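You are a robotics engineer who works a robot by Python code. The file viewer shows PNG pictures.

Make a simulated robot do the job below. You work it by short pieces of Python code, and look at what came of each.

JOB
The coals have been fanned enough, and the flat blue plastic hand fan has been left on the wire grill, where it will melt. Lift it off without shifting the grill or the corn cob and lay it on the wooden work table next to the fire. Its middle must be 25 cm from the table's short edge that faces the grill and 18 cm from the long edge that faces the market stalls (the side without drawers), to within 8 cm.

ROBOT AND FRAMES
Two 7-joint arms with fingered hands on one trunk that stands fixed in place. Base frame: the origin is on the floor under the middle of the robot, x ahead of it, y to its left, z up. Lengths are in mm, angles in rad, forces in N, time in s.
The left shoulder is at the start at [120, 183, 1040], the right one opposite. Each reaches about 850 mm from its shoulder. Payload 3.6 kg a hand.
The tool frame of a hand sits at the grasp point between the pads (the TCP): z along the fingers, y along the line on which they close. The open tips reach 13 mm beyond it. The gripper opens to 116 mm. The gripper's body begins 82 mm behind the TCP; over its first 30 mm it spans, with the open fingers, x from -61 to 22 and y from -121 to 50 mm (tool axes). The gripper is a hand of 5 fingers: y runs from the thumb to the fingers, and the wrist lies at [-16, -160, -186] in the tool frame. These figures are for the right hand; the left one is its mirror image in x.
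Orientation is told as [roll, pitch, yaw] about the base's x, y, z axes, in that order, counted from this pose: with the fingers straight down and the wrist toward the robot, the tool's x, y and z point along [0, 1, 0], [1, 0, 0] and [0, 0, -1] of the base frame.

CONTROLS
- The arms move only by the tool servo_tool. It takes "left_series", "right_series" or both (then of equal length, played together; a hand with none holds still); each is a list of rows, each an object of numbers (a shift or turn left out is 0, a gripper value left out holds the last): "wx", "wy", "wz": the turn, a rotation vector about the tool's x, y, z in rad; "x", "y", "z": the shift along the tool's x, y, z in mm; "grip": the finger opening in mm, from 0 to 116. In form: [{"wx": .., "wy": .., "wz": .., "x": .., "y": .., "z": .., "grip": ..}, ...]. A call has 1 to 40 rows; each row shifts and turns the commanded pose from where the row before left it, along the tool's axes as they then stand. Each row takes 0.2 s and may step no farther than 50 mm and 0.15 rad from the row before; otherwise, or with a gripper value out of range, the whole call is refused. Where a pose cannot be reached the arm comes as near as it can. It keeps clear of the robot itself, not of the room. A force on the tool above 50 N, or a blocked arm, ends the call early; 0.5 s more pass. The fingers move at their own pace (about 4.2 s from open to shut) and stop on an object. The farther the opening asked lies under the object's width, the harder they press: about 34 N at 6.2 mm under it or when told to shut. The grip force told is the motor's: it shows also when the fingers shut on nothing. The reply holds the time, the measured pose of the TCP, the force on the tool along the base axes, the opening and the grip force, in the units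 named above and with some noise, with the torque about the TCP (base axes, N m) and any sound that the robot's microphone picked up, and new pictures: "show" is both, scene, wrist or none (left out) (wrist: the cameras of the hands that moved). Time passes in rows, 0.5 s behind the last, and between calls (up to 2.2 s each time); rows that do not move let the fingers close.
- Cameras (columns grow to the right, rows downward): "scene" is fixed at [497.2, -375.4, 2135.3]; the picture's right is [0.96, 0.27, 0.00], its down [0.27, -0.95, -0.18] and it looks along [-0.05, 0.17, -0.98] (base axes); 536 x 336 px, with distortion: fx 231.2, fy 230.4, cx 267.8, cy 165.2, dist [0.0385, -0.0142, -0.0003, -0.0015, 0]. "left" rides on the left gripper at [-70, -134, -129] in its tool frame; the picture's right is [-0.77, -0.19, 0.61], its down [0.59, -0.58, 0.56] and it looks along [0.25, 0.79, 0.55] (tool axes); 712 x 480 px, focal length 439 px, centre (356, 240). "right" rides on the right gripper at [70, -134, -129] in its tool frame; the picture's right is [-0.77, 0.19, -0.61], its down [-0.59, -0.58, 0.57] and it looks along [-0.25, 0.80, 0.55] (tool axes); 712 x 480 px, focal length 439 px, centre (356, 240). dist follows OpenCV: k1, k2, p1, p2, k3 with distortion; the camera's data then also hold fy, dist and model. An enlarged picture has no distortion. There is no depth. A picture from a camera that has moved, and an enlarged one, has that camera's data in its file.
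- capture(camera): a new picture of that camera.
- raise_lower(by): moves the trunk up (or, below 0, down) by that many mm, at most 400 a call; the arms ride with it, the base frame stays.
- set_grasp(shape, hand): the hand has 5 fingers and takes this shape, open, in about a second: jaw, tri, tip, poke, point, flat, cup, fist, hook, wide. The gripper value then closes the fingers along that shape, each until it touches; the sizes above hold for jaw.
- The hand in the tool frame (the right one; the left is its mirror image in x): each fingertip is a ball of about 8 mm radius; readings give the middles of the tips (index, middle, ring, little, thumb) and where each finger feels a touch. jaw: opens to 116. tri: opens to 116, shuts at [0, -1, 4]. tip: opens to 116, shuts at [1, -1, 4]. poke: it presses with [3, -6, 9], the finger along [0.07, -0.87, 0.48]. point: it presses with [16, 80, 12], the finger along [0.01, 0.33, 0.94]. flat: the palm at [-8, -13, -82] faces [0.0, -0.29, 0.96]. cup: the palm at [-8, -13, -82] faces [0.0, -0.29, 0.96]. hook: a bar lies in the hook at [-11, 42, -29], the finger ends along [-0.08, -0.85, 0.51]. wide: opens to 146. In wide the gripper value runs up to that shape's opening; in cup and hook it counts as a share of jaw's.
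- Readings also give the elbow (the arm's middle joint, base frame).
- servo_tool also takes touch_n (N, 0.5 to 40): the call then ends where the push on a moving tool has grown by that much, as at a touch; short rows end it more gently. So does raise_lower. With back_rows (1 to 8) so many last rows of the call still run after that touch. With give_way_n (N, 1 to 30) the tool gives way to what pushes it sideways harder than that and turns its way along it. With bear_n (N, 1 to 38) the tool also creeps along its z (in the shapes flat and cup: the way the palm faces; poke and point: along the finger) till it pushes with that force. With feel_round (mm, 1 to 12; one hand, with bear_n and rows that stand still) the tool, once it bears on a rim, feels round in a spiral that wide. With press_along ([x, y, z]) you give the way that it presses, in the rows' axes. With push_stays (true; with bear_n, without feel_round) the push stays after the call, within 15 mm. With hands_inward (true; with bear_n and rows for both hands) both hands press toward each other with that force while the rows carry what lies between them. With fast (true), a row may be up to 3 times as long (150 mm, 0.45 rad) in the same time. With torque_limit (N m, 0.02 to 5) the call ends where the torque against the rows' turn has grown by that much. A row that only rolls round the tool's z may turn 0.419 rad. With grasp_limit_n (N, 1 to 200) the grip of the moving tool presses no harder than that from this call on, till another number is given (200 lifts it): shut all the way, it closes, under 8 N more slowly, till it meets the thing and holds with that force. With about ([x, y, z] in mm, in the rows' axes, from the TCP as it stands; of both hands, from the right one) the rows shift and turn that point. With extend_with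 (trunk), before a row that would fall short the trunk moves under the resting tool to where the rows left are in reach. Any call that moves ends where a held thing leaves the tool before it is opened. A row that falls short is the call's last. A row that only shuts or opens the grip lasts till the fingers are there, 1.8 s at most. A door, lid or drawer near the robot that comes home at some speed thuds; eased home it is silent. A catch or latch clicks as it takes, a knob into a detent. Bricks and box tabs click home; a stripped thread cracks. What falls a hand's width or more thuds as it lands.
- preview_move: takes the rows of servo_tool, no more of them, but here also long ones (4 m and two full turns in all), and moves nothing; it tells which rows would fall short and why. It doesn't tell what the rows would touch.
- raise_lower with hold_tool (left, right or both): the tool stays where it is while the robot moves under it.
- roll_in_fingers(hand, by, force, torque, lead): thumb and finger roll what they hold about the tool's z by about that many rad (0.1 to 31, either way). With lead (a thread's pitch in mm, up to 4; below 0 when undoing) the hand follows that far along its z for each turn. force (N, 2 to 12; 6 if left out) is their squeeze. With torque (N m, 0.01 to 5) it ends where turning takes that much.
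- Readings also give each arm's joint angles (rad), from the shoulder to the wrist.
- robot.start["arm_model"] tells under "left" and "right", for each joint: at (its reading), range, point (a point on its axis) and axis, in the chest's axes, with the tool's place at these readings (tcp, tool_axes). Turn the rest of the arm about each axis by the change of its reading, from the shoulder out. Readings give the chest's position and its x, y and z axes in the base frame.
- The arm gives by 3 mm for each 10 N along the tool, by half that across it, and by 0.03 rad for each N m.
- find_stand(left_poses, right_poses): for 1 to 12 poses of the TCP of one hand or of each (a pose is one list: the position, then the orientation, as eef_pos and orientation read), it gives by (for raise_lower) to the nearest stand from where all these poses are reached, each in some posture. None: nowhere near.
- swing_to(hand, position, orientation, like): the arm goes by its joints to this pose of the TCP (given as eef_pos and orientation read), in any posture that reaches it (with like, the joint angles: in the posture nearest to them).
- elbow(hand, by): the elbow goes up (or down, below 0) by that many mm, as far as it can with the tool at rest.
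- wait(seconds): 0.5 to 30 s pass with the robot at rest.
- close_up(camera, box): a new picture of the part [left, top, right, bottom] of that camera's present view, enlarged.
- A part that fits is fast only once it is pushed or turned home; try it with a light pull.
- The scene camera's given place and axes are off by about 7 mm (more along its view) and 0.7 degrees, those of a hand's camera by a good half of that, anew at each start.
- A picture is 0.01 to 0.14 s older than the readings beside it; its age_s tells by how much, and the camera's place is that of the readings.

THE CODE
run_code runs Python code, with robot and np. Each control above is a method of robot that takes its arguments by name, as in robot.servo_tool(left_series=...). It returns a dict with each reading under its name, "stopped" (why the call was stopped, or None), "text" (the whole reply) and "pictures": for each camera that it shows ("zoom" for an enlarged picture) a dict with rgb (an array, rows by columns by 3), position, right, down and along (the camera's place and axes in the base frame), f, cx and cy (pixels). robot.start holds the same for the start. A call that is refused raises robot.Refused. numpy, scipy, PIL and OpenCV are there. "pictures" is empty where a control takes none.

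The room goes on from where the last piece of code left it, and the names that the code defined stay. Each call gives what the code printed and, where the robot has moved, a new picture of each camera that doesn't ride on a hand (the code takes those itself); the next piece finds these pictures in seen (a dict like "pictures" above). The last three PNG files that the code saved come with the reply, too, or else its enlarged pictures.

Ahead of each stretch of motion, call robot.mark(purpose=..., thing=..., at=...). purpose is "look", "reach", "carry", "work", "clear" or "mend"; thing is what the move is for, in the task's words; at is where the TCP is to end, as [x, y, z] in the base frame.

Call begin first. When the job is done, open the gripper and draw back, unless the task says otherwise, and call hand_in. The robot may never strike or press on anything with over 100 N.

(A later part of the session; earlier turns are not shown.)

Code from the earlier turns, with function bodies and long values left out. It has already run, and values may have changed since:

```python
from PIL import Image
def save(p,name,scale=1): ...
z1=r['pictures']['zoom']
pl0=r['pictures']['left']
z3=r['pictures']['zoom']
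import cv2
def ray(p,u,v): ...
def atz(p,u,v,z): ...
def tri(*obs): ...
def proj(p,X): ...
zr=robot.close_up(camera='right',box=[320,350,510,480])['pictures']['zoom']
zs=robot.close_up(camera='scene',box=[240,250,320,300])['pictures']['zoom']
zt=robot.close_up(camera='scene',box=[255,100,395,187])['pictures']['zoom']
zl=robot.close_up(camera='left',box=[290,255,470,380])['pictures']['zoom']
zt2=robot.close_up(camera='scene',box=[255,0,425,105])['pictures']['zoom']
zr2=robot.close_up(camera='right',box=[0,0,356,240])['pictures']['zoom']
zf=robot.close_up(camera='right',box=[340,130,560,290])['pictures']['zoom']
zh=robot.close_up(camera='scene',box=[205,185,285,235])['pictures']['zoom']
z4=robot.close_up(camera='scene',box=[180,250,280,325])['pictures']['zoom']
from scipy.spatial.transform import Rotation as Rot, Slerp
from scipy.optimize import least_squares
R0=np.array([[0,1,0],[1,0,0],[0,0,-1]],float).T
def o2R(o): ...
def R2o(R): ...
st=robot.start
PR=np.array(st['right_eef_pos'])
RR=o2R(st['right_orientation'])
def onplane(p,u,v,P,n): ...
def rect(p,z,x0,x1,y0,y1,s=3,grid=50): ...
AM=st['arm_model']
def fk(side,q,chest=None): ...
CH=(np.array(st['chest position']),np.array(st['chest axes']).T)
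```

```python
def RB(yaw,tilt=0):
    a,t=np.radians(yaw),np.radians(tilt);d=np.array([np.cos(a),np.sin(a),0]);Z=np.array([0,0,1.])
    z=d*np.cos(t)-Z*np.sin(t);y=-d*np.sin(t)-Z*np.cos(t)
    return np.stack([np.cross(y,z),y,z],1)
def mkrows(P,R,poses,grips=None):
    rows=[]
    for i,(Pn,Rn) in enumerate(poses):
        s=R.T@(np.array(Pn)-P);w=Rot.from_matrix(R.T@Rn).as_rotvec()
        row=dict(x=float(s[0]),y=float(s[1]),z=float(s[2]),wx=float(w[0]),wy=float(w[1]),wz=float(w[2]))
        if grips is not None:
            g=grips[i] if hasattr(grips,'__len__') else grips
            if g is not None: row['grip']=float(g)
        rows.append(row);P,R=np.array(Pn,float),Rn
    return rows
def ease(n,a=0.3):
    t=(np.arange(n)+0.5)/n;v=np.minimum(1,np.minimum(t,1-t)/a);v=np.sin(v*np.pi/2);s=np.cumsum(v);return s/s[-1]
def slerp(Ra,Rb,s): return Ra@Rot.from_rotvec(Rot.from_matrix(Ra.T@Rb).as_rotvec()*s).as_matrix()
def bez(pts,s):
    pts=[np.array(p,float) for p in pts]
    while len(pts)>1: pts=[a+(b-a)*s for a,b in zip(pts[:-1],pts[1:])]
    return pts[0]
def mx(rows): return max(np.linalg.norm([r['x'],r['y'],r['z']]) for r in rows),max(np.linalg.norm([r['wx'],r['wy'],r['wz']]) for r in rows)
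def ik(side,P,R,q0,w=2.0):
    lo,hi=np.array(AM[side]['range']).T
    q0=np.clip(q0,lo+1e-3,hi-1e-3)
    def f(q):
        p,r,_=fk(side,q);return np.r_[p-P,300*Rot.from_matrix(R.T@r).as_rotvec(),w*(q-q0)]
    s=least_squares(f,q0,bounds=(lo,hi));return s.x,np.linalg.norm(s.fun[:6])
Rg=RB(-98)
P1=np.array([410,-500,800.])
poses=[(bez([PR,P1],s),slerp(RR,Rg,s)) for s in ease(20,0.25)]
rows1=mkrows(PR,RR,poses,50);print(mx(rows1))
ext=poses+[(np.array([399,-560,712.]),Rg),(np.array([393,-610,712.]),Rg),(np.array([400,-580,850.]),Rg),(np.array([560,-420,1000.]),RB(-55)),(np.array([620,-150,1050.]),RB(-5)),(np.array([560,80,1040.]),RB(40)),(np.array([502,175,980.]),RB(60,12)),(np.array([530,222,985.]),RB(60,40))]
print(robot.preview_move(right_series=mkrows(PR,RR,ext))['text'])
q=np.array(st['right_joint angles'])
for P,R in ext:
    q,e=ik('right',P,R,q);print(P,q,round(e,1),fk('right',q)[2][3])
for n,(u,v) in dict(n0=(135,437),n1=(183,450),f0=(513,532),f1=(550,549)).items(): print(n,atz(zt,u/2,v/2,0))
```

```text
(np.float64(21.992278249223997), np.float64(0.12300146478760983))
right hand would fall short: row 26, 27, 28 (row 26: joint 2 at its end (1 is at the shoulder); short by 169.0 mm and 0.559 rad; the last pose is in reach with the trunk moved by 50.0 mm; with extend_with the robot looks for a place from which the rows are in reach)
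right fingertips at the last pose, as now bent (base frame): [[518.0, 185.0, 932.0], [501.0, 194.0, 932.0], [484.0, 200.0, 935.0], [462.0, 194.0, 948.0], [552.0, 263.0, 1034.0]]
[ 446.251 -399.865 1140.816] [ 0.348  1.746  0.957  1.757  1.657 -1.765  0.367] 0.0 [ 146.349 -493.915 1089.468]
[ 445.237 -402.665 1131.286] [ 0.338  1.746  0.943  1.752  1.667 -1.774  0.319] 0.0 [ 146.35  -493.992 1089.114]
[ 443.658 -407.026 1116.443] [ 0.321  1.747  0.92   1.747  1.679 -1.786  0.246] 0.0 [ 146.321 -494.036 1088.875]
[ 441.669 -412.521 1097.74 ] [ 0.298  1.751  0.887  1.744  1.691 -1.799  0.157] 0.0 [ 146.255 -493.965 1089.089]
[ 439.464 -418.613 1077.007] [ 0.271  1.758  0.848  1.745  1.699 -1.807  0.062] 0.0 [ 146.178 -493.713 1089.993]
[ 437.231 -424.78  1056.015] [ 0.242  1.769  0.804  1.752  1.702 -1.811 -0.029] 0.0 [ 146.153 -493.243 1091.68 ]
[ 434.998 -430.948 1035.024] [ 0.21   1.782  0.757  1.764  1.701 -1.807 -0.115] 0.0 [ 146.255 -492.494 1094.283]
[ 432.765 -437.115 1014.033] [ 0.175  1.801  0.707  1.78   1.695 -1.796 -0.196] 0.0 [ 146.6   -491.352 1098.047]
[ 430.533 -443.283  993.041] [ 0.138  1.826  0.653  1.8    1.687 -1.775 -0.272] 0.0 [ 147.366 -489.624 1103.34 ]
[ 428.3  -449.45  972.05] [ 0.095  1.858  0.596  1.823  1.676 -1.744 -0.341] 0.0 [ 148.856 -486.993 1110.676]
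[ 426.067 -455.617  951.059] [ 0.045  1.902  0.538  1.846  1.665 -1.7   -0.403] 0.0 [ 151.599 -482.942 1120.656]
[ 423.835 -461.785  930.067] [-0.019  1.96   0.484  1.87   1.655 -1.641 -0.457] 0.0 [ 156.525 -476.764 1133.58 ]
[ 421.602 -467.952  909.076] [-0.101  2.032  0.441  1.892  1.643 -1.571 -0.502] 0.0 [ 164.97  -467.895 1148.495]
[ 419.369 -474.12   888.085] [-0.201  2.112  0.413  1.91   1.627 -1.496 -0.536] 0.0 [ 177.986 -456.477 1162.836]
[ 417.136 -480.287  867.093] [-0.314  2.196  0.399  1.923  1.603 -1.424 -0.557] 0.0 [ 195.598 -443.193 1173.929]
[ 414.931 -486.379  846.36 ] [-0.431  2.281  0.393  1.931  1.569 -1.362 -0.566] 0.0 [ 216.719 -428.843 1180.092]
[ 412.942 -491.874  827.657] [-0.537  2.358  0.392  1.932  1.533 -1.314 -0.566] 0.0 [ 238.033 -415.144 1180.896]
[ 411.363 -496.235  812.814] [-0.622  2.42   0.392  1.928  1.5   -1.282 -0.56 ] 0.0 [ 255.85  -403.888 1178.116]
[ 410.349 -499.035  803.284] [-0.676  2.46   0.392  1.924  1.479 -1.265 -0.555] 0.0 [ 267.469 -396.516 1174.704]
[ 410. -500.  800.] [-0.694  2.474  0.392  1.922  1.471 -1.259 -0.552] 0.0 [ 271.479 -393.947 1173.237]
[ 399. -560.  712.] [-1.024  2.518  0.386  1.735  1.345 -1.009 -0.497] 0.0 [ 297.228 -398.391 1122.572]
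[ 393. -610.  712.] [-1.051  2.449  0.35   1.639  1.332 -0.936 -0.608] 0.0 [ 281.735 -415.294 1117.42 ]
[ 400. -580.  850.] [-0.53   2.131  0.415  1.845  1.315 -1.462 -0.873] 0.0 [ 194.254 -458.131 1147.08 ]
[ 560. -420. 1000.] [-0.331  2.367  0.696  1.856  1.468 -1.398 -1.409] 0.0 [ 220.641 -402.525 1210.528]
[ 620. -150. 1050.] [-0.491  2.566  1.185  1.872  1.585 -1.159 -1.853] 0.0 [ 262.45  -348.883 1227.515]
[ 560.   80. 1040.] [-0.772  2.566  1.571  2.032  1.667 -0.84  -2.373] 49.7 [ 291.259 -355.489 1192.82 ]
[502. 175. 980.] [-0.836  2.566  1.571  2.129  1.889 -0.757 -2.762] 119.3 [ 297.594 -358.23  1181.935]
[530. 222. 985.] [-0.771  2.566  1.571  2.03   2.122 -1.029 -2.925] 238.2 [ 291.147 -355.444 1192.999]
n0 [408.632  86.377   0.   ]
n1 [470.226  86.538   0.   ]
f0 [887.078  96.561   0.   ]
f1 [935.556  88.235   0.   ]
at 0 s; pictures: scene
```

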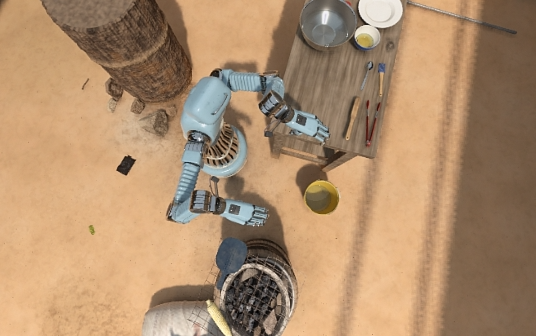

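```python
rng=np.random.default_rng(0)
def sols(side,P,R,n=40):
    lo,hi=np.array(AM[side]['range']).T;out=[]
    for _ in range(n):
        q,e=ik(side,np.array(P,float),R,lo+(hi-lo)*rng.random(7),w=0.3)
        if e<1: out.append(q)
    return sorted(out,key=lambda q:(np.sign(q[5]),q[0]))
for name,P,R in [('grasp',[393,-610,712],Rg),('place',[502,175,980],RB(60,12)),('rel',[530,222,985],RB(60,35))]:
    print(name)
    for q in sols('right',P,R,36): print(q.round(2),fk('right',q)[2][3].round())
```

```text
grasp
[ 0.25  1.09  0.01  1.74  0.37 -1.86 -1.34] [ 148. -465.  866.]
[ 0.26  1.22 -0.12  1.74  0.52 -1.8  -1.21] [ 152. -481.  900.]
[ 0.66  1.6  -0.87  1.77  0.89 -1.5  -0.86] [ 191. -495. 1013.]
[ 0.79  0.09  1.05  1.77 -0.88 -1.5  -2.53] [ 280. -214.  752.]
[ 0.89  1.65 -1.18  1.78  0.94 -1.43 -0.81] [ 203. -491. 1034.]
[ 1.    1.66 -1.31  1.78  0.95 -1.41 -0.79] [ 208. -489. 1041.]
[ 1.08 -0.02  1.41  1.78 -1.08 -1.22 -2.72] [ 339. -165.  800.]
[ 1.63  0.09  2.09  1.77 -1.36 -0.64 -2.98] [ 419. -146.  938.]
[ 1.67  0.11  2.14  1.77 -1.38 -0.59 -3.  ] [ 423. -150.  952.]
[ 1.67  0.11  2.15  1.77 -1.38 -0.58 -3.  ] [ 424. -150.  953.]
[ 1.97  0.43  2.57  1.75 -1.74 -0.11 -3.  ] [ 433. -211. 1064.]
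[-1.15  2.36  0.54  1.63 -1.89  1.04  2.5 ] [ 263. -434. 1105.]
[-1.15  2.36  0.54  1.63 -1.89  1.04  2.5 ] [ 263. -434. 1105.]
[-1.11  2.39  0.47  1.63 -1.86  1.01  2.51] [ 270. -428. 1110.]
[ 0.25  1.01  0.08  1.74 -2.86  1.89  1.71] [ 148. -454.  846.]
[ 0.25  1.01  0.08  1.74 -2.86  1.89  1.71] [ 148. -454.  846.]
[ 0.3   1.35 -0.27  1.75 -2.5   1.72  2.05] [ 160. -491.  935.]
[0.83 0.06 1.1  1.77 2.22 1.46 0.58] [ 290. -205.  758.]
[1.75 0.17 2.24 1.77 1.71 0.48 0.11] [ 430. -159.  979.]
[1.89 0.33 2.45 1.76 1.59 0.25 0.05] [ 436. -188. 1034.]
[1.94 0.4  2.53 1.76 1.51 0.15 0.06] [ 434. -203. 1054.]
[ 1.97  1.52 -2.57  1.76 -2.03  1.09  2.55] [ 269. -452. 1108.]
[1.97 0.43 2.57 1.76 1.44 0.1  0.1 ] [ 433. -211. 1064.]
place
[ 1.71  0.43 -0.7   1.87  1.31 -1.72 -2.53] [ 435. -188. 1018.]
[ 2.26  0.76 -1.41  1.88  1.75 -1.04 -2.51] [ 392. -234. 1189.]
[ 2.94  0.55 -2.28  1.87  2.86 -0.43  3.  ] [ 265. -148. 1320.]
[ 2.94  0.55 -2.28  1.87  2.86 -0.43  3.  ] [ 265. -148. 1320.]
[ 2.94  0.55 -2.28  1.87  2.86 -0.43  3.  ] [ 265. -148. 1320.]
[ 2.94  0.55 -2.28  1.87  2.86 -0.43  3.  ] [ 265. -148. 1320.]
[ 1.57  0.19 -0.46  1.86 -2.07  2.01  0.49] [ 423. -136.  957.]
[ 1.94  0.64 -1.01  1.88 -1.62  1.4   0.66] [ 426. -225. 1099.]
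[ 2.08  0.71 -1.19  1.88 -1.52  1.23  0.66] [ 413. -233. 1141.]
[ 2.18  0.74 -1.32  1.88 -1.44  1.11  0.65] [ 401. -235. 1170.]
[ 2.48  0.76 -1.69  1.88 -1.2   0.81  0.55] [ 359. -222. 1241.]
[ 2.5   0.76 -1.71  1.88 -1.19  0.8   0.55] [ 356. -221. 1244.]
[ 2.51  0.76 -1.72  1.88 -1.18  0.79  0.54] [ 355. -221. 1246.]
[ 2.97  0.53 -2.31  1.87 -0.19  0.42 -0.21] [ 259. -141. 1323.]
[ 2.97  0.53 -2.31  1.87 -0.19  0.42 -0.21] [ 259. -141. 1323.]
rel
[ 2.    0.08 -0.66  1.07  1.3  -2.01 -2.85] [ 406.  -60. 1078.]
[ 2.29  0.29 -1.29  1.08  1.92 -1.61 -2.86] [ 392.  -90. 1166.]
[ 2.31  0.29 -1.33  1.08  1.97 -1.59 -2.87] [ 389.  -91. 1172.]
[ 2.    0.08 -0.66  1.07 -1.85  2.01  0.29] [ 406.  -60. 1078.]
[ 2.    0.08 -0.66  1.07 -1.85  2.01  0.29] [ 406.  -60. 1078.]
[ 2.19  0.25 -1.1   1.08 -1.39  1.73  0.31] [ 401.  -87. 1140.]
[ 2.22  0.26 -1.17  1.08 -1.33  1.68  0.3 ] [ 398.  -88. 1150.]
[ 2.24  0.27 -1.21  1.08 -1.29  1.66  0.29] [ 396.  -89. 1155.]
[ 2.31  0.29 -1.34  1.08 -1.17  1.58  0.27] [ 389.  -91. 1173.]
[ 2.34  0.3  -1.38  1.08 -1.13  1.56  0.26] [ 386.  -91. 1179.]
[ 2.46  0.31 -1.61  1.08 -0.91  1.44  0.18] [ 367.  -86. 1208.]
[ 2.81  0.15 -2.32  1.07 -0.11  1.22 -0.21] [ 291.  -34. 1260.]
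at 0 s; pictures: none, as the robot has not moved
```

```python
P1=np.array([407,-510,775.])
for q in sols('right',P1,Rg,50):
    if q[5]<0: print(q.round(2),fk('right',q)[2][3].round())
q1,e=ik('right',P1,Rg,np.array([0.25,1.35,-0.3,2.05,0.6,-1.7,-1.1]));print('q1',q1,e)
qs=np.array(st['right_joint angles'])
for s in np.linspace(0,1,6):
    P,R,pts=fk('right',qs+(q1-qs)*s);print(P.round(),pts[3].round(),pts[5].round())
q=q1
key=[(P1,-98,0),([393,-610,712],-98,0),([400,-590,800],-98,0),([540,-420,960],-60,0),([600,-150,1030],-10,0),([540,90,1030],30,5),([475,195,980],45,12),([505,225,985],45,35)]
for (Pa,ya,ta),(Pb,yb,tb) in zip(key[:-1],key[1:]):
    for s in (0.25,0.5,0.75,1):
        P=bez([Pa,Pb],s);q,e=ik('right',P,RB(ya+(yb-ya)*s,ta+(tb-ta)*s),q)
    print(P,q.round(2),round(e,1),fk('right',q)[2][3].round(),fk('right',q)[2][5].round())
print(R2o(Rg))
```

```text
[-0.98  2.34  0.7   1.88  1.32 -1.38 -0.56] [ 261. -427. 1131.]
[-0.94  2.36  0.64  1.88  1.33 -1.35 -0.55] [ 263. -423. 1136.]
[ 0.62  1.41 -0.5   2.    0.84 -2.01 -0.85] [ 208. -485.  966.]
[ 0.62  1.41 -0.5   2.    0.84 -2.01 -0.85] [ 208. -485.  966.]
[ 0.62  1.41 -0.5   2.    0.84 -2.01 -0.85] [ 208. -485.  966.]
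[ 0.66  0.18  0.56  2.   -0.84 -2.01 -2.36] [ 254. -239.  741.]
[ 0.66  0.18  0.56  2.   -0.84 -2.01 -2.36] [ 254. -239.  741.]
[ 0.73  1.49 -0.66  2.    0.92 -1.93 -0.78] [ 214. -487.  992.]
[ 0.75  0.04  0.7   2.01 -0.99 -1.86 -2.48] [ 274. -194.  747.]
[ 0.77  1.52 -0.73  2.01  0.95 -1.9  -0.76] [ 216. -487. 1001.]
[ 1.   -0.17  1.02  2.02 -1.19 -1.56 -2.64] [ 314. -120.  786.]
[ 1.25  1.62 -1.34  2.02  1.07 -1.73 -0.64] [ 234. -479. 1056.]
[ 2.22  1.46 -2.57  2.    1.24 -1.35 -0.48] [ 281. -431. 1147.]
q1 [ 0.618  1.414 -0.495  1.998  0.845 -2.007 -0.849] 0.03499262375686556
[ 446. -399. 1146.] [ 146. -493. 1092.] [ 286. -415. 1333.]
[ 461. -447. 1049.] [ 158. -497. 1067.] [ 351. -418. 1267.]
[ 456. -481.  960.] [ 170. -498. 1042.] [ 403. -411. 1190.]
[ 440. -502.  884.] [ 183. -497. 1016.] [ 438. -393. 1105.]
[ 422. -512.  823.] [ 196. -492.  990.] [ 454. -364. 1018.]
[ 407. -510.  775.] [ 208. -485.  966.] [ 449. -328.  935.]
[ 393. -610.  712.] [ 0.41  1.49 -0.51  1.75  0.78 -1.62 -0.97] 0.0 [ 173. -496.  975.] [ 435. -428.  872.]
[ 400. -590.  800.] [ 0.47  1.63 -0.4   1.88  0.94 -1.76 -0.99] 0.0 [ 174. -498. 1023.] [ 442. -408.  960.]
[ 540. -420.  960.] [ 1.31  1.47 -0.69  2.06  1.03 -2.01 -1.4 ] 0.0 [ 273. -460. 1054.] [ 461. -251. 1120.]
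[ 600. -150. 1030.] [ 1.71  1.07 -0.76  2.11  1.15 -1.92 -1.74] 0.0 [ 376. -364. 1077.] [ 419. -102. 1190.]
[ 540.   90. 1030.] [ 1.86  0.66 -0.79  2.    1.28 -1.75 -2.01] 0.0 [ 427. -240. 1083.] [ 383.   18. 1206.]
[475. 195. 980.] [ 1.9   0.4  -0.88  1.9   1.31 -1.68 -2.09] 0.0 [ 432. -158. 1071.] [ 358.  101. 1175.]
[505. 225. 985.] [ 2.1   0.16 -0.89  1.16  1.54 -1.87 -2.45] 0.0 [ 404.  -69. 1111.] [ 451.  193. 1223.]
solution.py:74: UserWarning: Gimbal lock detected. Setting third angle to zero since it is not possible to uniquely determine all angles.
[-1.431  1.571  0.   ]
at 0 s; pictures: none, as the robot has not moved
```

```python
import warnings; warnings.filterwarnings('ignore')
def camclear(side,q):
    P,R,pts=fk(side,q);c=P+R@np.array([70 if side=='right' else -70,-134,-129])
    a,b=pts[4],pts[5];t=np.clip((c-a)@(b-a)/((b-a)@(b-a)),0,1);return np.linalg.norm(c-a-t*(b-a))
print(camclear('right',st['right_joint angles']),camclear('left',st['left_joint angles']))
P1=np.array([405,-525,765.])
for q0 in ([0.62,1.41,-0.5,2,0.84,-2.0,-0.85],[0.77,1.52,-0.73,2.01,0.95,-1.9,-0.76],[1.0,1.6,-1.05,2.0,1.0,-1.8,-0.7],[1.25,1.62,-1.34,2.02,1.07,-1.73,-0.64]):
    q,e=ik('right',P1,Rg,np.array(q0));print(q.round(2),e,camclear('right',q))
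q1,e=ik('right',P1,Rg,np.array([1.0,1.6,-1.05,2.0,1.0,-1.8,-0.7]))
for s in np.linspace(0,1,6):
    P,R,pts=fk('right',qs+(q1-qs)*s);print(P.round(),pts[3].round(),pts[5].round(),camclear('right',qs+(q1-qs)*s))
print(o2R(R2o(Rg))-Rg)
```

```text
106.76580047319705 106.77725310667716
[ 0.58  1.43 -0.5   1.97  0.83 -1.94 -0.87] 0.0020432779744802678 43.84395732839845
[ 0.74  1.54 -0.74  1.98  0.93 -1.84 -0.78] 0.001661936136381619 55.76964521289246
[ 0.98  1.6  -1.05  1.99  1.   -1.75 -0.71] 0.0012845770097372974 65.68538357905487
[ 1.23  1.63 -1.35  2.    1.05 -1.67 -0.66] 0.0015065016389103096 72.40992676229607
[ 446. -399. 1146.] [ 146. -493. 1092.] [ 286. -415. 1333.] 106.76580047319705
[ 473. -433. 1050.] [ 162. -494. 1079.] [ 362. -407. 1268.] 104.59534462737105
[ 476. -461.  959.] [ 177. -494. 1065.] [ 419. -394. 1189.] 98.99150764148642
[ 462. -485.  879.] [ 193. -492. 1053.] [ 454. -377. 1100.] 90.17741289684534
[ 437. -506.  814.] [ 207. -489. 1042.] [ 463. -358. 1010.] 78.72628830068625
[ 405. -525.  765.] [ 220. -486. 1034.] [ 447. -343.  925.] 65.68538357905487
[[ 0.  0.  0.]
 [-0. -0.  0.]
 [-0.  0.  0.]]
at 0 s; pictures: none, as the robot has not moved
```

```python
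q1,e=ik('right',P1,Rg,np.array([1.23,1.63,-1.35,2.0,1.05,-1.67,-0.66]))
robot.mark(purpose='reach',thing='blue hand fan',at=[393,-612,712])
r=robot.set_grasp(shape='tri',hand='right');print(r['right_fingertips'])
r=robot.swing_to(hand='right',position=P1.tolist(),orientation=R2o(Rg).tolist(),like=q1.tolist());print(r['text'])
rd1=r
c=robot.capture(camera='right');pr1=c['pictures']['right'];save(pr1,'r1.png',1.5);print(c['text'])
zs1=robot.close_up(camera='scene',box=[195,205,285,261])['pictures']['zoom'];save(zs1,'zs1.png',2)
```

```text
[[9.9, 66.5, 4.7], [-10.4, 66.2, 5.1], [-26.4, -25.0, -48.4], [-37.4, -27.3, -52.6], [-0.2, -67.0, 4.0]]
clock: 4.8
left_eef_pos: [595.9, -59.8, 1227.2]
left_orientation: [0.001, 0.001, -0.001]
left_contact_force: [0.3, 0.2, 1.1]
left_wrist_torque: [0.02, 0.0, 0.02]
left_width: 116.0
left_finger_force: 0.1
left_shape: jaw
left_fingertips: [[-9.3, 65.6, 5.1], [10.0, 66.6, 5.1], [28.1, 65.7, -0.1], [43.8, 65.7, -20.1], [0.2, -66.6, 3.4]]
left_joint angles: [2.306, 0.463, -0.621, 1.126, 0.867, -2.011, 0.867]
left_elbow: [387.4, 150.8, 1201.4]
right_eef_pos: [404.8, -525.8, 765.0]
right_orientation: [-1.193, 1.568, 0.242]
right_contact_force: [-0.1, -0.4, -0.2]
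right_wrist_torque: [0.03, -0.01, -0.02]
right_width: 115.7
right_finger_force: 0.0
right_shape: tri
right_fingertips: [[9.9, 66.5, 4.7], [-10.4, 66.2, 5.1], [-24.5, -25.8, -51.4], [-37.1, -29.0, -58.8], [-0.2, -67.0, 4.0]]
right_joint angles: [1.185, 1.635, -1.3, 1.998, 1.038, -1.684, -0.672]
right_elbow: [227.3, -482.5, 1052.0]
trunk travel left (down, up): [-211.0, 552.0]
chest position: [78.5, -1.0, 1018.9]
chest axes: [[0.9655, 0.0001, -0.2604], [0.0, 1.0, 0.0003], [0.2604, -0.0003, 0.9655]]
taken
at 5 s; pictures: scene, r1.png, zs1.png
```

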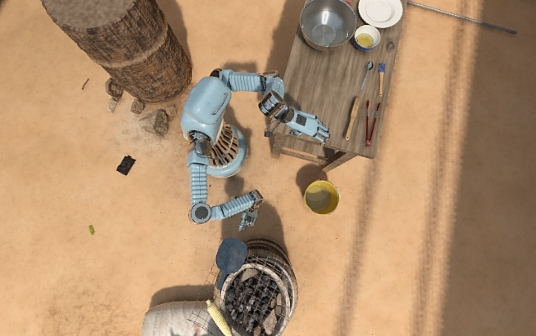

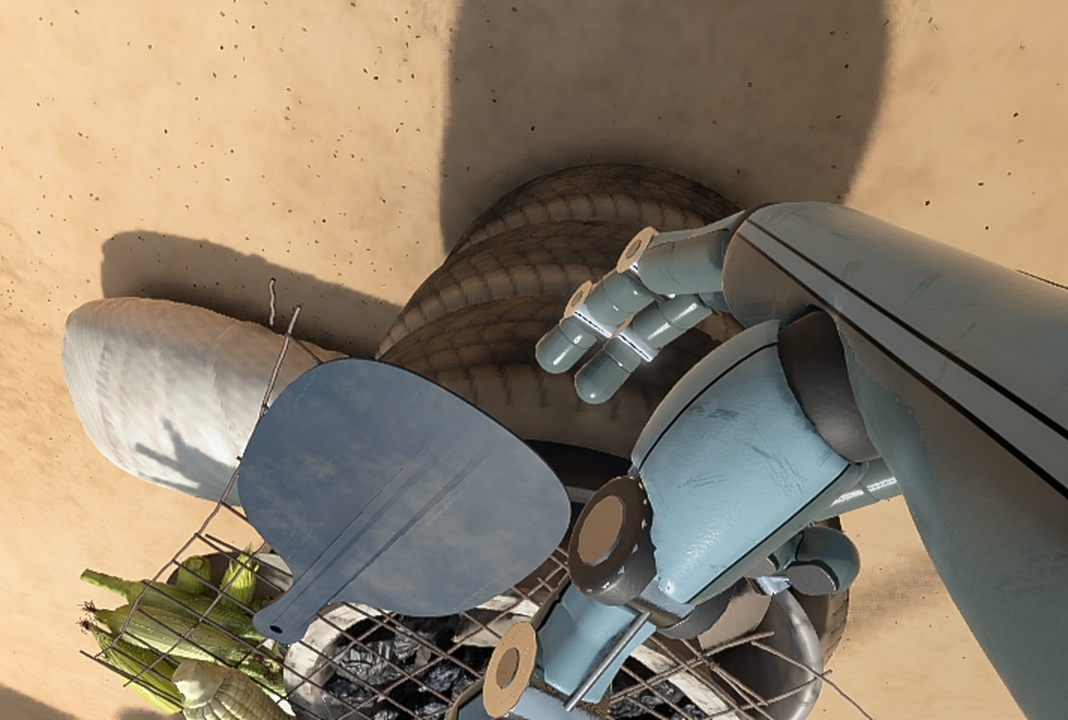

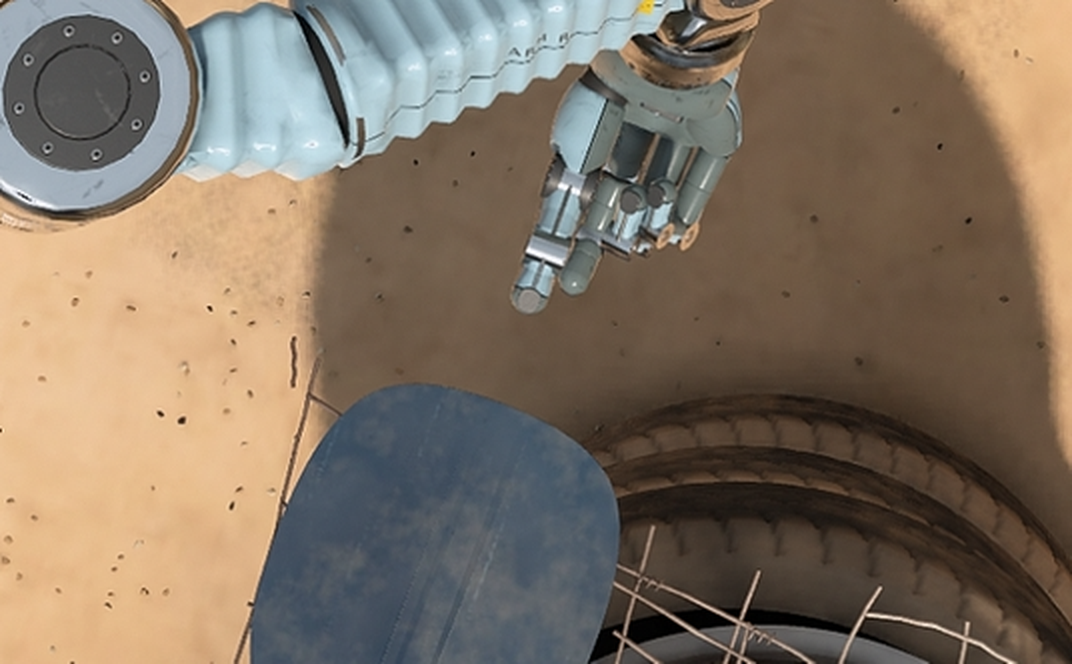

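```python
a1=robot.close_up(camera='right',box=[130,180,430,382])['pictures']['zoom'];save(a1,'a1.png',2)
a2=robot.close_up(camera='right',box=[45,325,275,480])['pictures']['zoom'];save(a2,'a2.png',2)
a3=robot.close_up(camera='right',box=[0,0,356,240])['pictures']['zoom']
a4=robot.close_up(camera='right',box=[340,0,696,240])['pictures']['zoom']
A=rect(a3,0,-150,400,-800,-450,1.8,100);B=rect(zs1,0,-150,400,-800,-450,1.8,100)
Image.fromarray(np.vstack([A,B])).save('g.png')
```

```text
at 5 s; pictures: a1.png, a2.png, g.png
```

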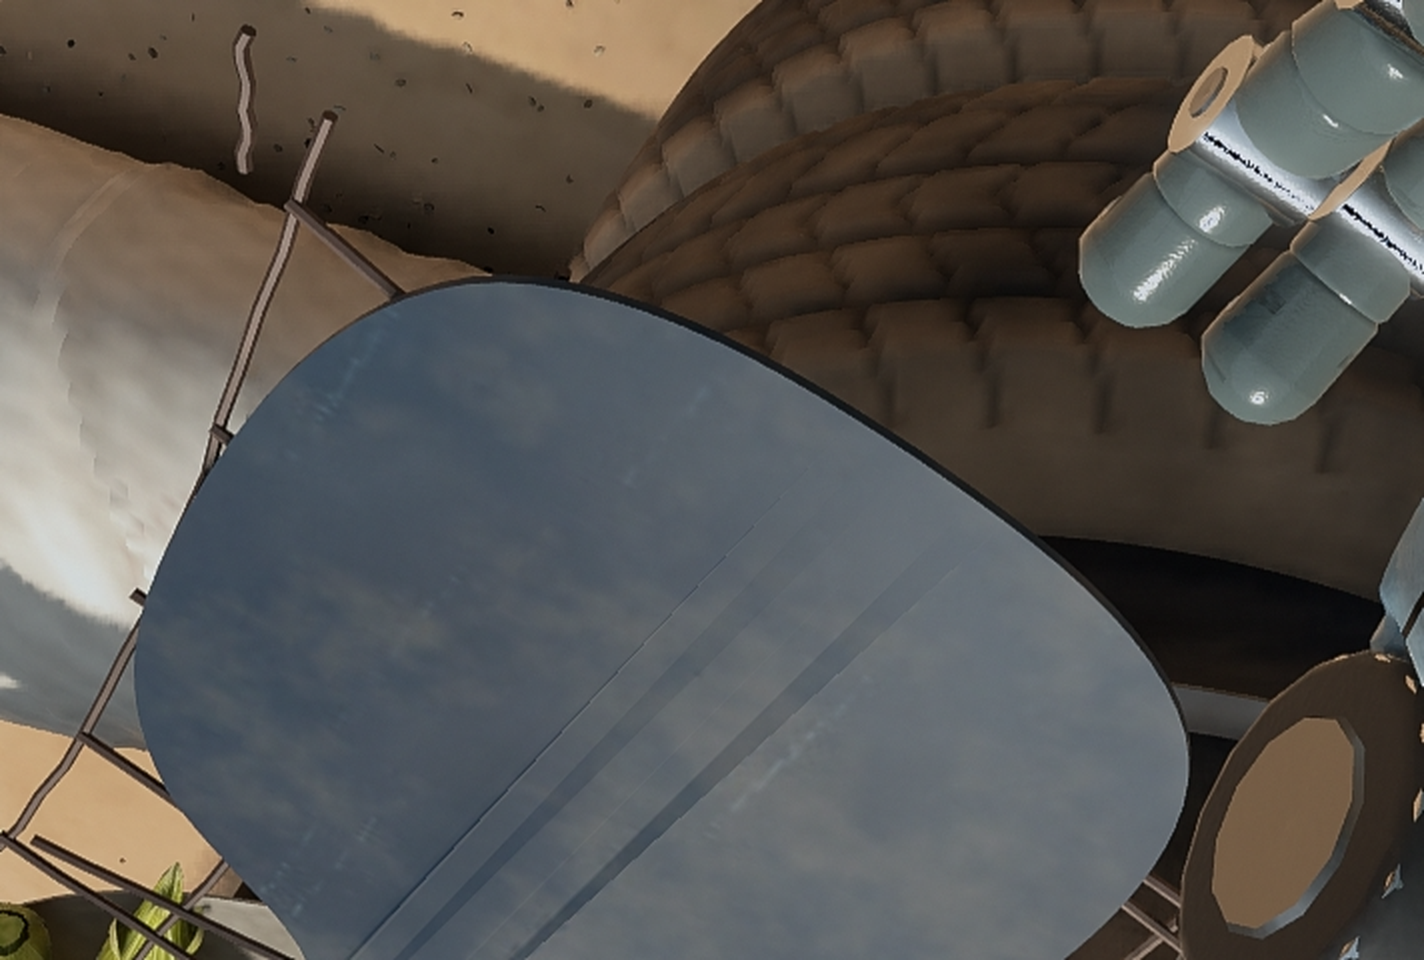

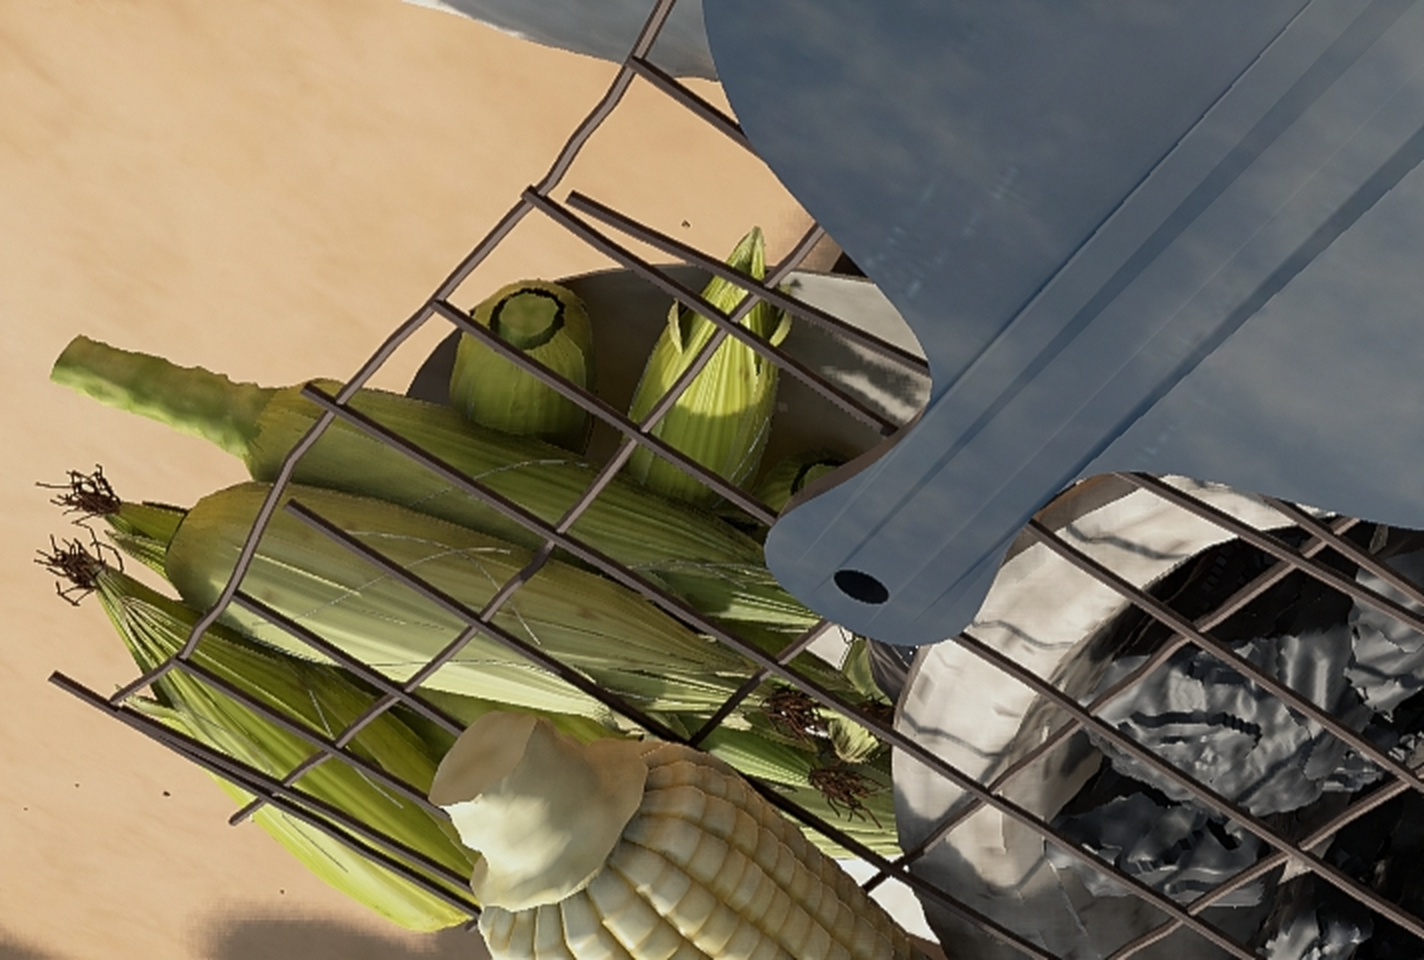

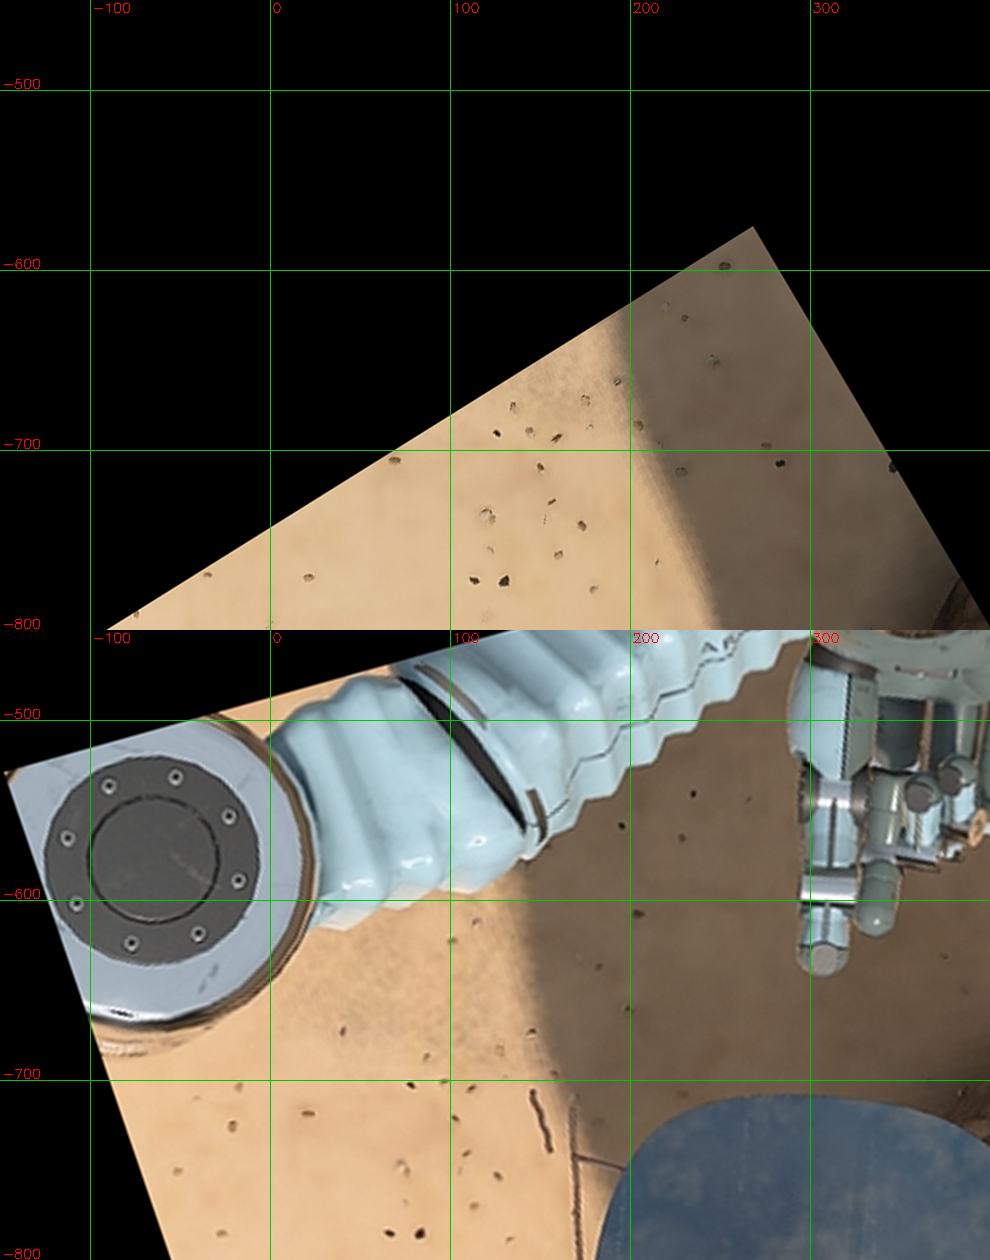

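```python
from scipy import ndimage as ndi
from scipy.spatial import cKDTree
def blobs(p,sig=1.3,thr=0.10):
    im=np.asarray(p['rgb']).astype(float);g=np.log(im.mean(2)+5)
    bg=ndi.median_filter(g,13);d=ndi.gaussian_filter(bg-g,sig)
    rough=ndi.uniform_filter(np.abs(bg-g),25);var=ndi.maximum_filter(bg,15)-ndi.minimum_filter(bg,15)
    col=ndi.uniform_filter(im[...,0],15)/(ndi.uniform_filter(im[...,2],15)+1)
    m=(d==ndi.maximum_filter(d,7))&(d>thr)&(rough<0.035)&(var<0.15)&(col>1.3)
    out=[]
    for v,u in zip(*np.nonzero(m)):
        if 4<u<g.shape[1]-5 and 4<v<g.shape[0]-5:
            w=np.clip(d[v-3:v+4,u-3:u+4]-0.3*d[v,u],0,None);yy,xx=np.mgrid[-3:4,-3:4]
            out.append((u+(w*xx).sum()/w.sum(),v+(w*yy).sum()/w.sum()))
    return out
SZ=[]
for x in range(130,470,80):
    for y in range(125,300,50):
        SZ.append(robot.close_up(camera='scene',box=[x,y,x+88,y+55])['pictures']['zoom'])
SB=[(p,u,v) for p in SZ for u,v in blobs(p,1.0,0.08)]
SG=np.array([atz(p,u,v,0)[:2] for p,u,v in SB]);print(len(SB))
b1=robot.close_up(camera='left',box=[470,90,712,253])['pictures']['zoom']
b2=robot.close_up(camera='left',box=[420,230,660,392])['pictures']['zoom']
HB={}
for n,p in dict(a3=a3,a4=a4,zr2=zr2,zr=zr,zl=zl,b1=b1,b2=b2).items():
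    b=blobs(p,1.2,0.07);G=np.array([atz(p,u,v,0)[:2] for u,v in b]).reshape(-1,2)
    D=(SG[None]-G[:,None]).reshape(-1,2);D=D[np.linalg.norm(D,axis=1)<110]
    if len(D)==0: print(n,len(b),'none');continue
    t=cKDTree(D);cnt=np.array([len(x) for x in t.query_ball_point(D,5)]);sh=D[cnt.argmax()]
    print(n,len(b),cnt.max(),sh,G.mean(0));HB[n]=(p,b,G,sh)
save(b2,'b2.png')
```

```text
Traceback (most recent call last):
  File "code14", line 19, in <module>
    SZ.append(robot.close_up(camera='scene',box=[x,y,x+88,y+55])['pictures']['zoom'])
              ~~~~~~~~~~~~~~^^^^^^^^^^^^^^^^^^^^^^^^^^^^^^^^^^^^
Refused: 538 is not a number from 0 to 536
at 5 s; pictures: 041_zoom.png, 042_zoom.png, 043_zoom.png
```

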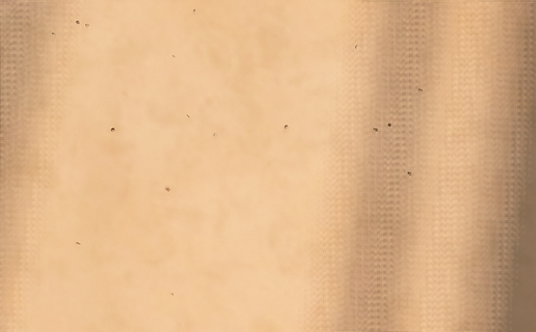

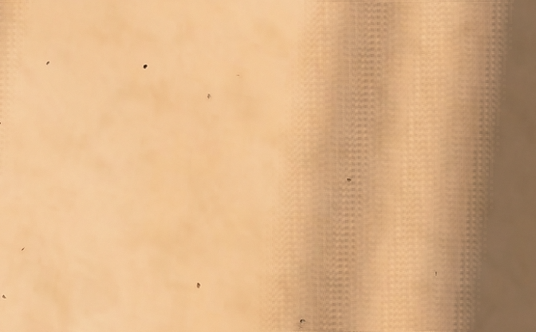

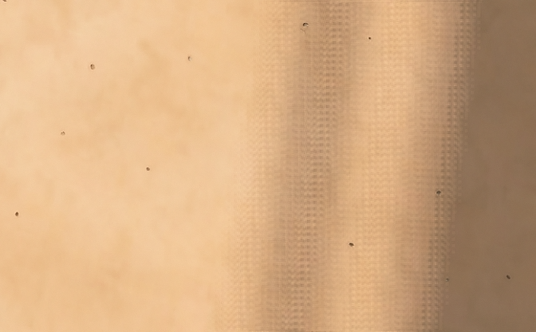

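```python
for x,y in [(448,75),(448,125),(448,175),(370,75)]:
    SZ.append(robot.close_up(camera='scene',box=[x,y,x+88,y+55])['pictures']['zoom'])
SB=[(p,u,v) for p in SZ for u,v in blobs(p,1.0,0.08)]
SG=np.array([atz(p,u,v,0)[:2] for p,u,v in SB]);print(len(SB))
b1=robot.close_up(camera='left',box=[470,90,712,253])['pictures']['zoom']
b2=robot.close_up(camera='left',box=[420,230,660,392])['pictures']['zoom']
HB={}
for n,p in dict(a3=a3,a4=a4,zr2=zr2,zr=zr,zl=zl,b1=b1,b2=b2).items():
    b=blobs(p,1.2,0.07);G=np.array([atz(p,u,v,0)[:2] for u,v in b]).reshape(-1,2)
    D=(SG[None]-G[:,None]).reshape(-1,2);D=D[np.linalg.norm(D,axis=1)<130]
    if len(D)==0: print(n,len(b),'none');continue
    t=cKDTree(D);cnt=np.array([len(x) for x in t.query_ball_point(D,6)]);sh=D[cnt.argmax()]
    print(n,len(b),cnt.max(),sh,G.mean(0));HB[n]=(p,b,G,sh)
save(b2,'b2.png')
```

```text
638
a3 157 94 [-47.682 -15.54 ] [  -13.389 -1059.831]
a4 20 18 [-51.586  -5.964] [ 652.188 -486.943]
zr2 78 10 [-76.222   7.34 ] [1852.711  210.345]
zr 35 9 [-44.727  25.055] [ 1405.07  -1351.708]
zl 25 12 [-62.047 -16.837] [1772.868  291.353]
b1 54 14 [-57.087  -5.547] [1842.226 -531.229]
b2 60 21 [-54.426 -14.573] [1481.378  -27.283]
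at 5 s; pictures: b2.png
```

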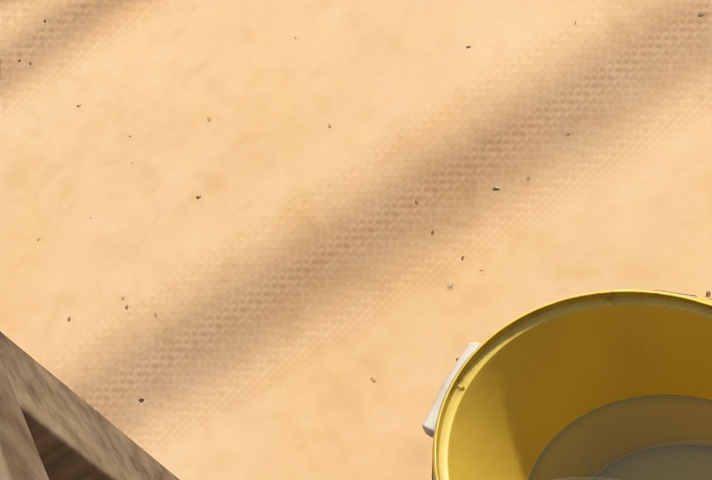

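```python
def camid(p):
    pos=np.array(p['position'])
    if pos[2]>2000: return 0
    return p.get('cam',1)
for p in (pl0,zl,b1,b2): p['cam']=2
def fix(p,th=None):
    if th is None: th=TH
    t=th[6*camid(p):6*camid(p)+6];A=np.stack([p['right'],p['down'],p['along']],1)
    An=A@Rot.from_rotvec(t[3:]/1000).as_matrix();q=dict(p)
    q['position']=np.array(p['position'])+A@t[:3];q['right'],q['down'],q['along']=An.T;return q
M=[]
tree=cKDTree(SG)
for n,(p,b,G,sh) in HB.items():
    d,i=tree.query(G+sh)
    M+=[(p,b[k],SB[i[k]]) for k in range(len(b)) if d[k]<6]
F={ 'gc':[(zr,262/1.5,120/1.5),(zs,884/2,341/2)],'g2':[(zr,217/1.5,215/1.5),(zs,792/2,292/2)],'g3':[(zr,154/1.5,333/1.5),(zs,688/2,231/2)],
 'tc':[(zl,522/1.5,90/1.5),(zt,920/2,437/2)],'tl':[(zl,610/1.5,166/1.5),(zt,893/2,449/2)],'ring':[(zl,412/1.5,278/1.5),(zt,862/2,354/2)],'bh':[(zl,419/1.5,617/1.5),(zt,709/2,287/2)],
 'tw0':[(a1,247/2,31/2),(z3,356/2,18/2)],'tw1':[(a1,244/2,172/2),(z3,357/2,67/2)],'j0':[(a1,289/2,205/2),(z3,371/2,75/2)],
 'j3':[(a2,630/2,61/2),(z3,288/2,373/2)],'j4':[(a2,527/2,192/2),(z3,248/2,464/2)],'j4b':[(a2,571/2,197/2),(z3,262/2,459/2)],'j5':[(a2,434/2,304/2),(z3,208/2,552/2)],
 'j6':[(a2,305/2,388/2),(z3,150/2,642/2)],'far':[(a2,52/2,678/2),(z4,190/2.5,752/2.5)],'hole':[(a2,861/2,587/2),(z3,358/2,622/2)]}
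def pose(r,side='right'): return np.array(r[side+'_eef_pos']),o2R(r[side+'_orientation'])
Pq,Rq=pose(rd1)
K=[(zs1,529/2,297/2,Pq+Rq@np.array([-0.2,-67,4])),(zs1,575/2,279/2,Pq+Rq@np.array([-10.4,66.2,5.1])),
   (a1,1138/2,268/2,Pq+Rq@np.array([9.9,66.5,4.7])),(a1,1262/2,366/2,Pq+Rq@np.array([-10.4,66.2,5.1]))]
def res(th,verbose=False):
    cache={}
    def fx(p):
        if id(p) not in cache: cache[id(p)]=fix(p,th)
        return cache[id(p)]
    out=[]
    for p,(u,v),(s,us,vs) in M:
        X=atz(fx(s),us,vs,th[18]);out+=list((proj(fx(p),X)-[u,v])/p['f']*1000/1.5)
    n0=len(out)
    for n,obs in F.items():
        X,e=tri(*[(fx(p),u,v) for p,u,v in obs]);out+=[x/0.4 for x in e]
        if verbose: print(n,X,np.round(e,1))
    for p,u,v,X in K:
        q=fx(p);e=(proj(q,X)-[u,v])/p['f']*((X-q['position'])@q['along']);out+=list(e/1.0)
        if verbose: print('K',e)
    pr=np.array([5,5,9,10,10,10]+[4,4,5,6,6,6]*2);out+=list(th[:18]/pr);out.append((th[18]-1)/2)
    if verbose: print('ground rms',np.sqrt(np.mean(np.square(out[:n0]))),n0//2)
    return np.array(out)
s=least_squares(res,np.zeros(19),loss='soft_l1');TH=s.x;print(TH);res(TH,True);
```

```text
[ 1.193  1.804 -6.624 -2.62  18.042  5.749 -4.858 -0.938  1.002  0.633
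 -6.571 -6.684  3.579 -3.738  1.145  2.812  8.398  2.352  0.478]
gc [ 849.008 -699.521  659.529] [0.2 0.2]
g2 [ 804.381 -690.48   658.819] [0. 0.]
g3 [ 753.136 -678.073  657.378] [0.3 0.3]
tc [1029.288   51.352  879.727] [0.2 0.2]
tl [1030.532   51.691  832.915] [0.6 0.6]
ring [968.41   94.496 899.593] [0.1 0.1]
bh [842.049 104.255 925.847] [0.2 0.2]
tw0 [ 279.542 -601.373  661.42 ] [0.5 0.5]
tw1 [ 287.221 -624.98   662.674] [0. 0.]
j0 [ 295.203 -627.066  661.921] [0.3 0.3]
j3 [ 297.939 -780.981  662.14 ] [0.1 0.1]
j4 [ 291.288 -828.964  661.46 ] [0.1 0.1]
j4b [ 297.62  -824.88   661.158] [0. 0.]
j5 [ 284.325 -874.817  661.475] [0.2 0.2]
j6 [ 268.854 -923.532  661.151] [0.1 0.1]
far [  239.078 -1092.559   661.79 ] [0.3 0.3]
hole [ 369.785 -884.861  667.863] [0.3 0.3]
K [ 0.832 -0.566]
K [0.432 0.838]
K [-0.218 -0.663]
K [-0.003  0.055]
ground rms 0.7040528212996717 145
at 5 s; pictures: none, as the robot has not moved
```

```python
def contour(p,th=-5):
    im=cv2.GaussianBlur(np.asarray(p['rgb']).astype(np.float32),(0,0),0.7)
    d=im[...,2]-im[...,0];d=cv2.resize(d,None,fx=3,fy=3,interpolation=cv2.INTER_CUBIC)
    m=(d>th).astype(np.uint8);m=cv2.morphologyEx(m,cv2.MORPH_OPEN,np.ones((25,25),np.uint8))
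    cs,_=cv2.findContours(m,cv2.RETR_EXTERNAL,cv2.CHAIN_APPROX_NONE);c=max(cs,key=cv2.contourArea)[:,0]
    return (c+0.5)/3-0.5
zf_=665
A=rect(fix(a1),zf_,270,510,-800,-580,3,25);B=rect(fix(z3),zf_,270,510,-800,-580,3,25)
Image.fromarray(np.hstack([A,B])).save('cmp.png')
Image.fromarray(rect(fix(z1),661,220,620,-1020,-570,2.3,50)).save('rect.png')
for n,(p,u,v) in dict(c1=(zt,920,437),c0=(zt,108,230),e=(zt,500,333),l1=(zt2,178,497),l2=(zt2,260,203),l3=(zt2,315,5),r1=(zt2,833,660),r2=(zt2,950,30),bowl=(zt2,440,318),spoon=(zt2,675,563),brush=(zt2,640,610)).items():
    print(n,atz(fix(p),u/2,v/2,880))
```

```text
c1 [1029.162   51.072  880.   ]
c0 [410.111  45.324 880.   ]
e [711.617  45.818 880.   ]
l1 [412.091 371.02  880.   ]
l2 [411.143 693.659 880.   ]
l3 [410.243 926.388 880.   ]
r1 [1033.567  376.178  880.   ]
r2 [1031.253 1075.375  880.   ]
bowl [607.311 619.906 880.   ]
spoon [874.16  431.546 880.   ]
brush [851.779 376.594 880.   ]
at 5 s; pictures: cmp.png, rect.png
```

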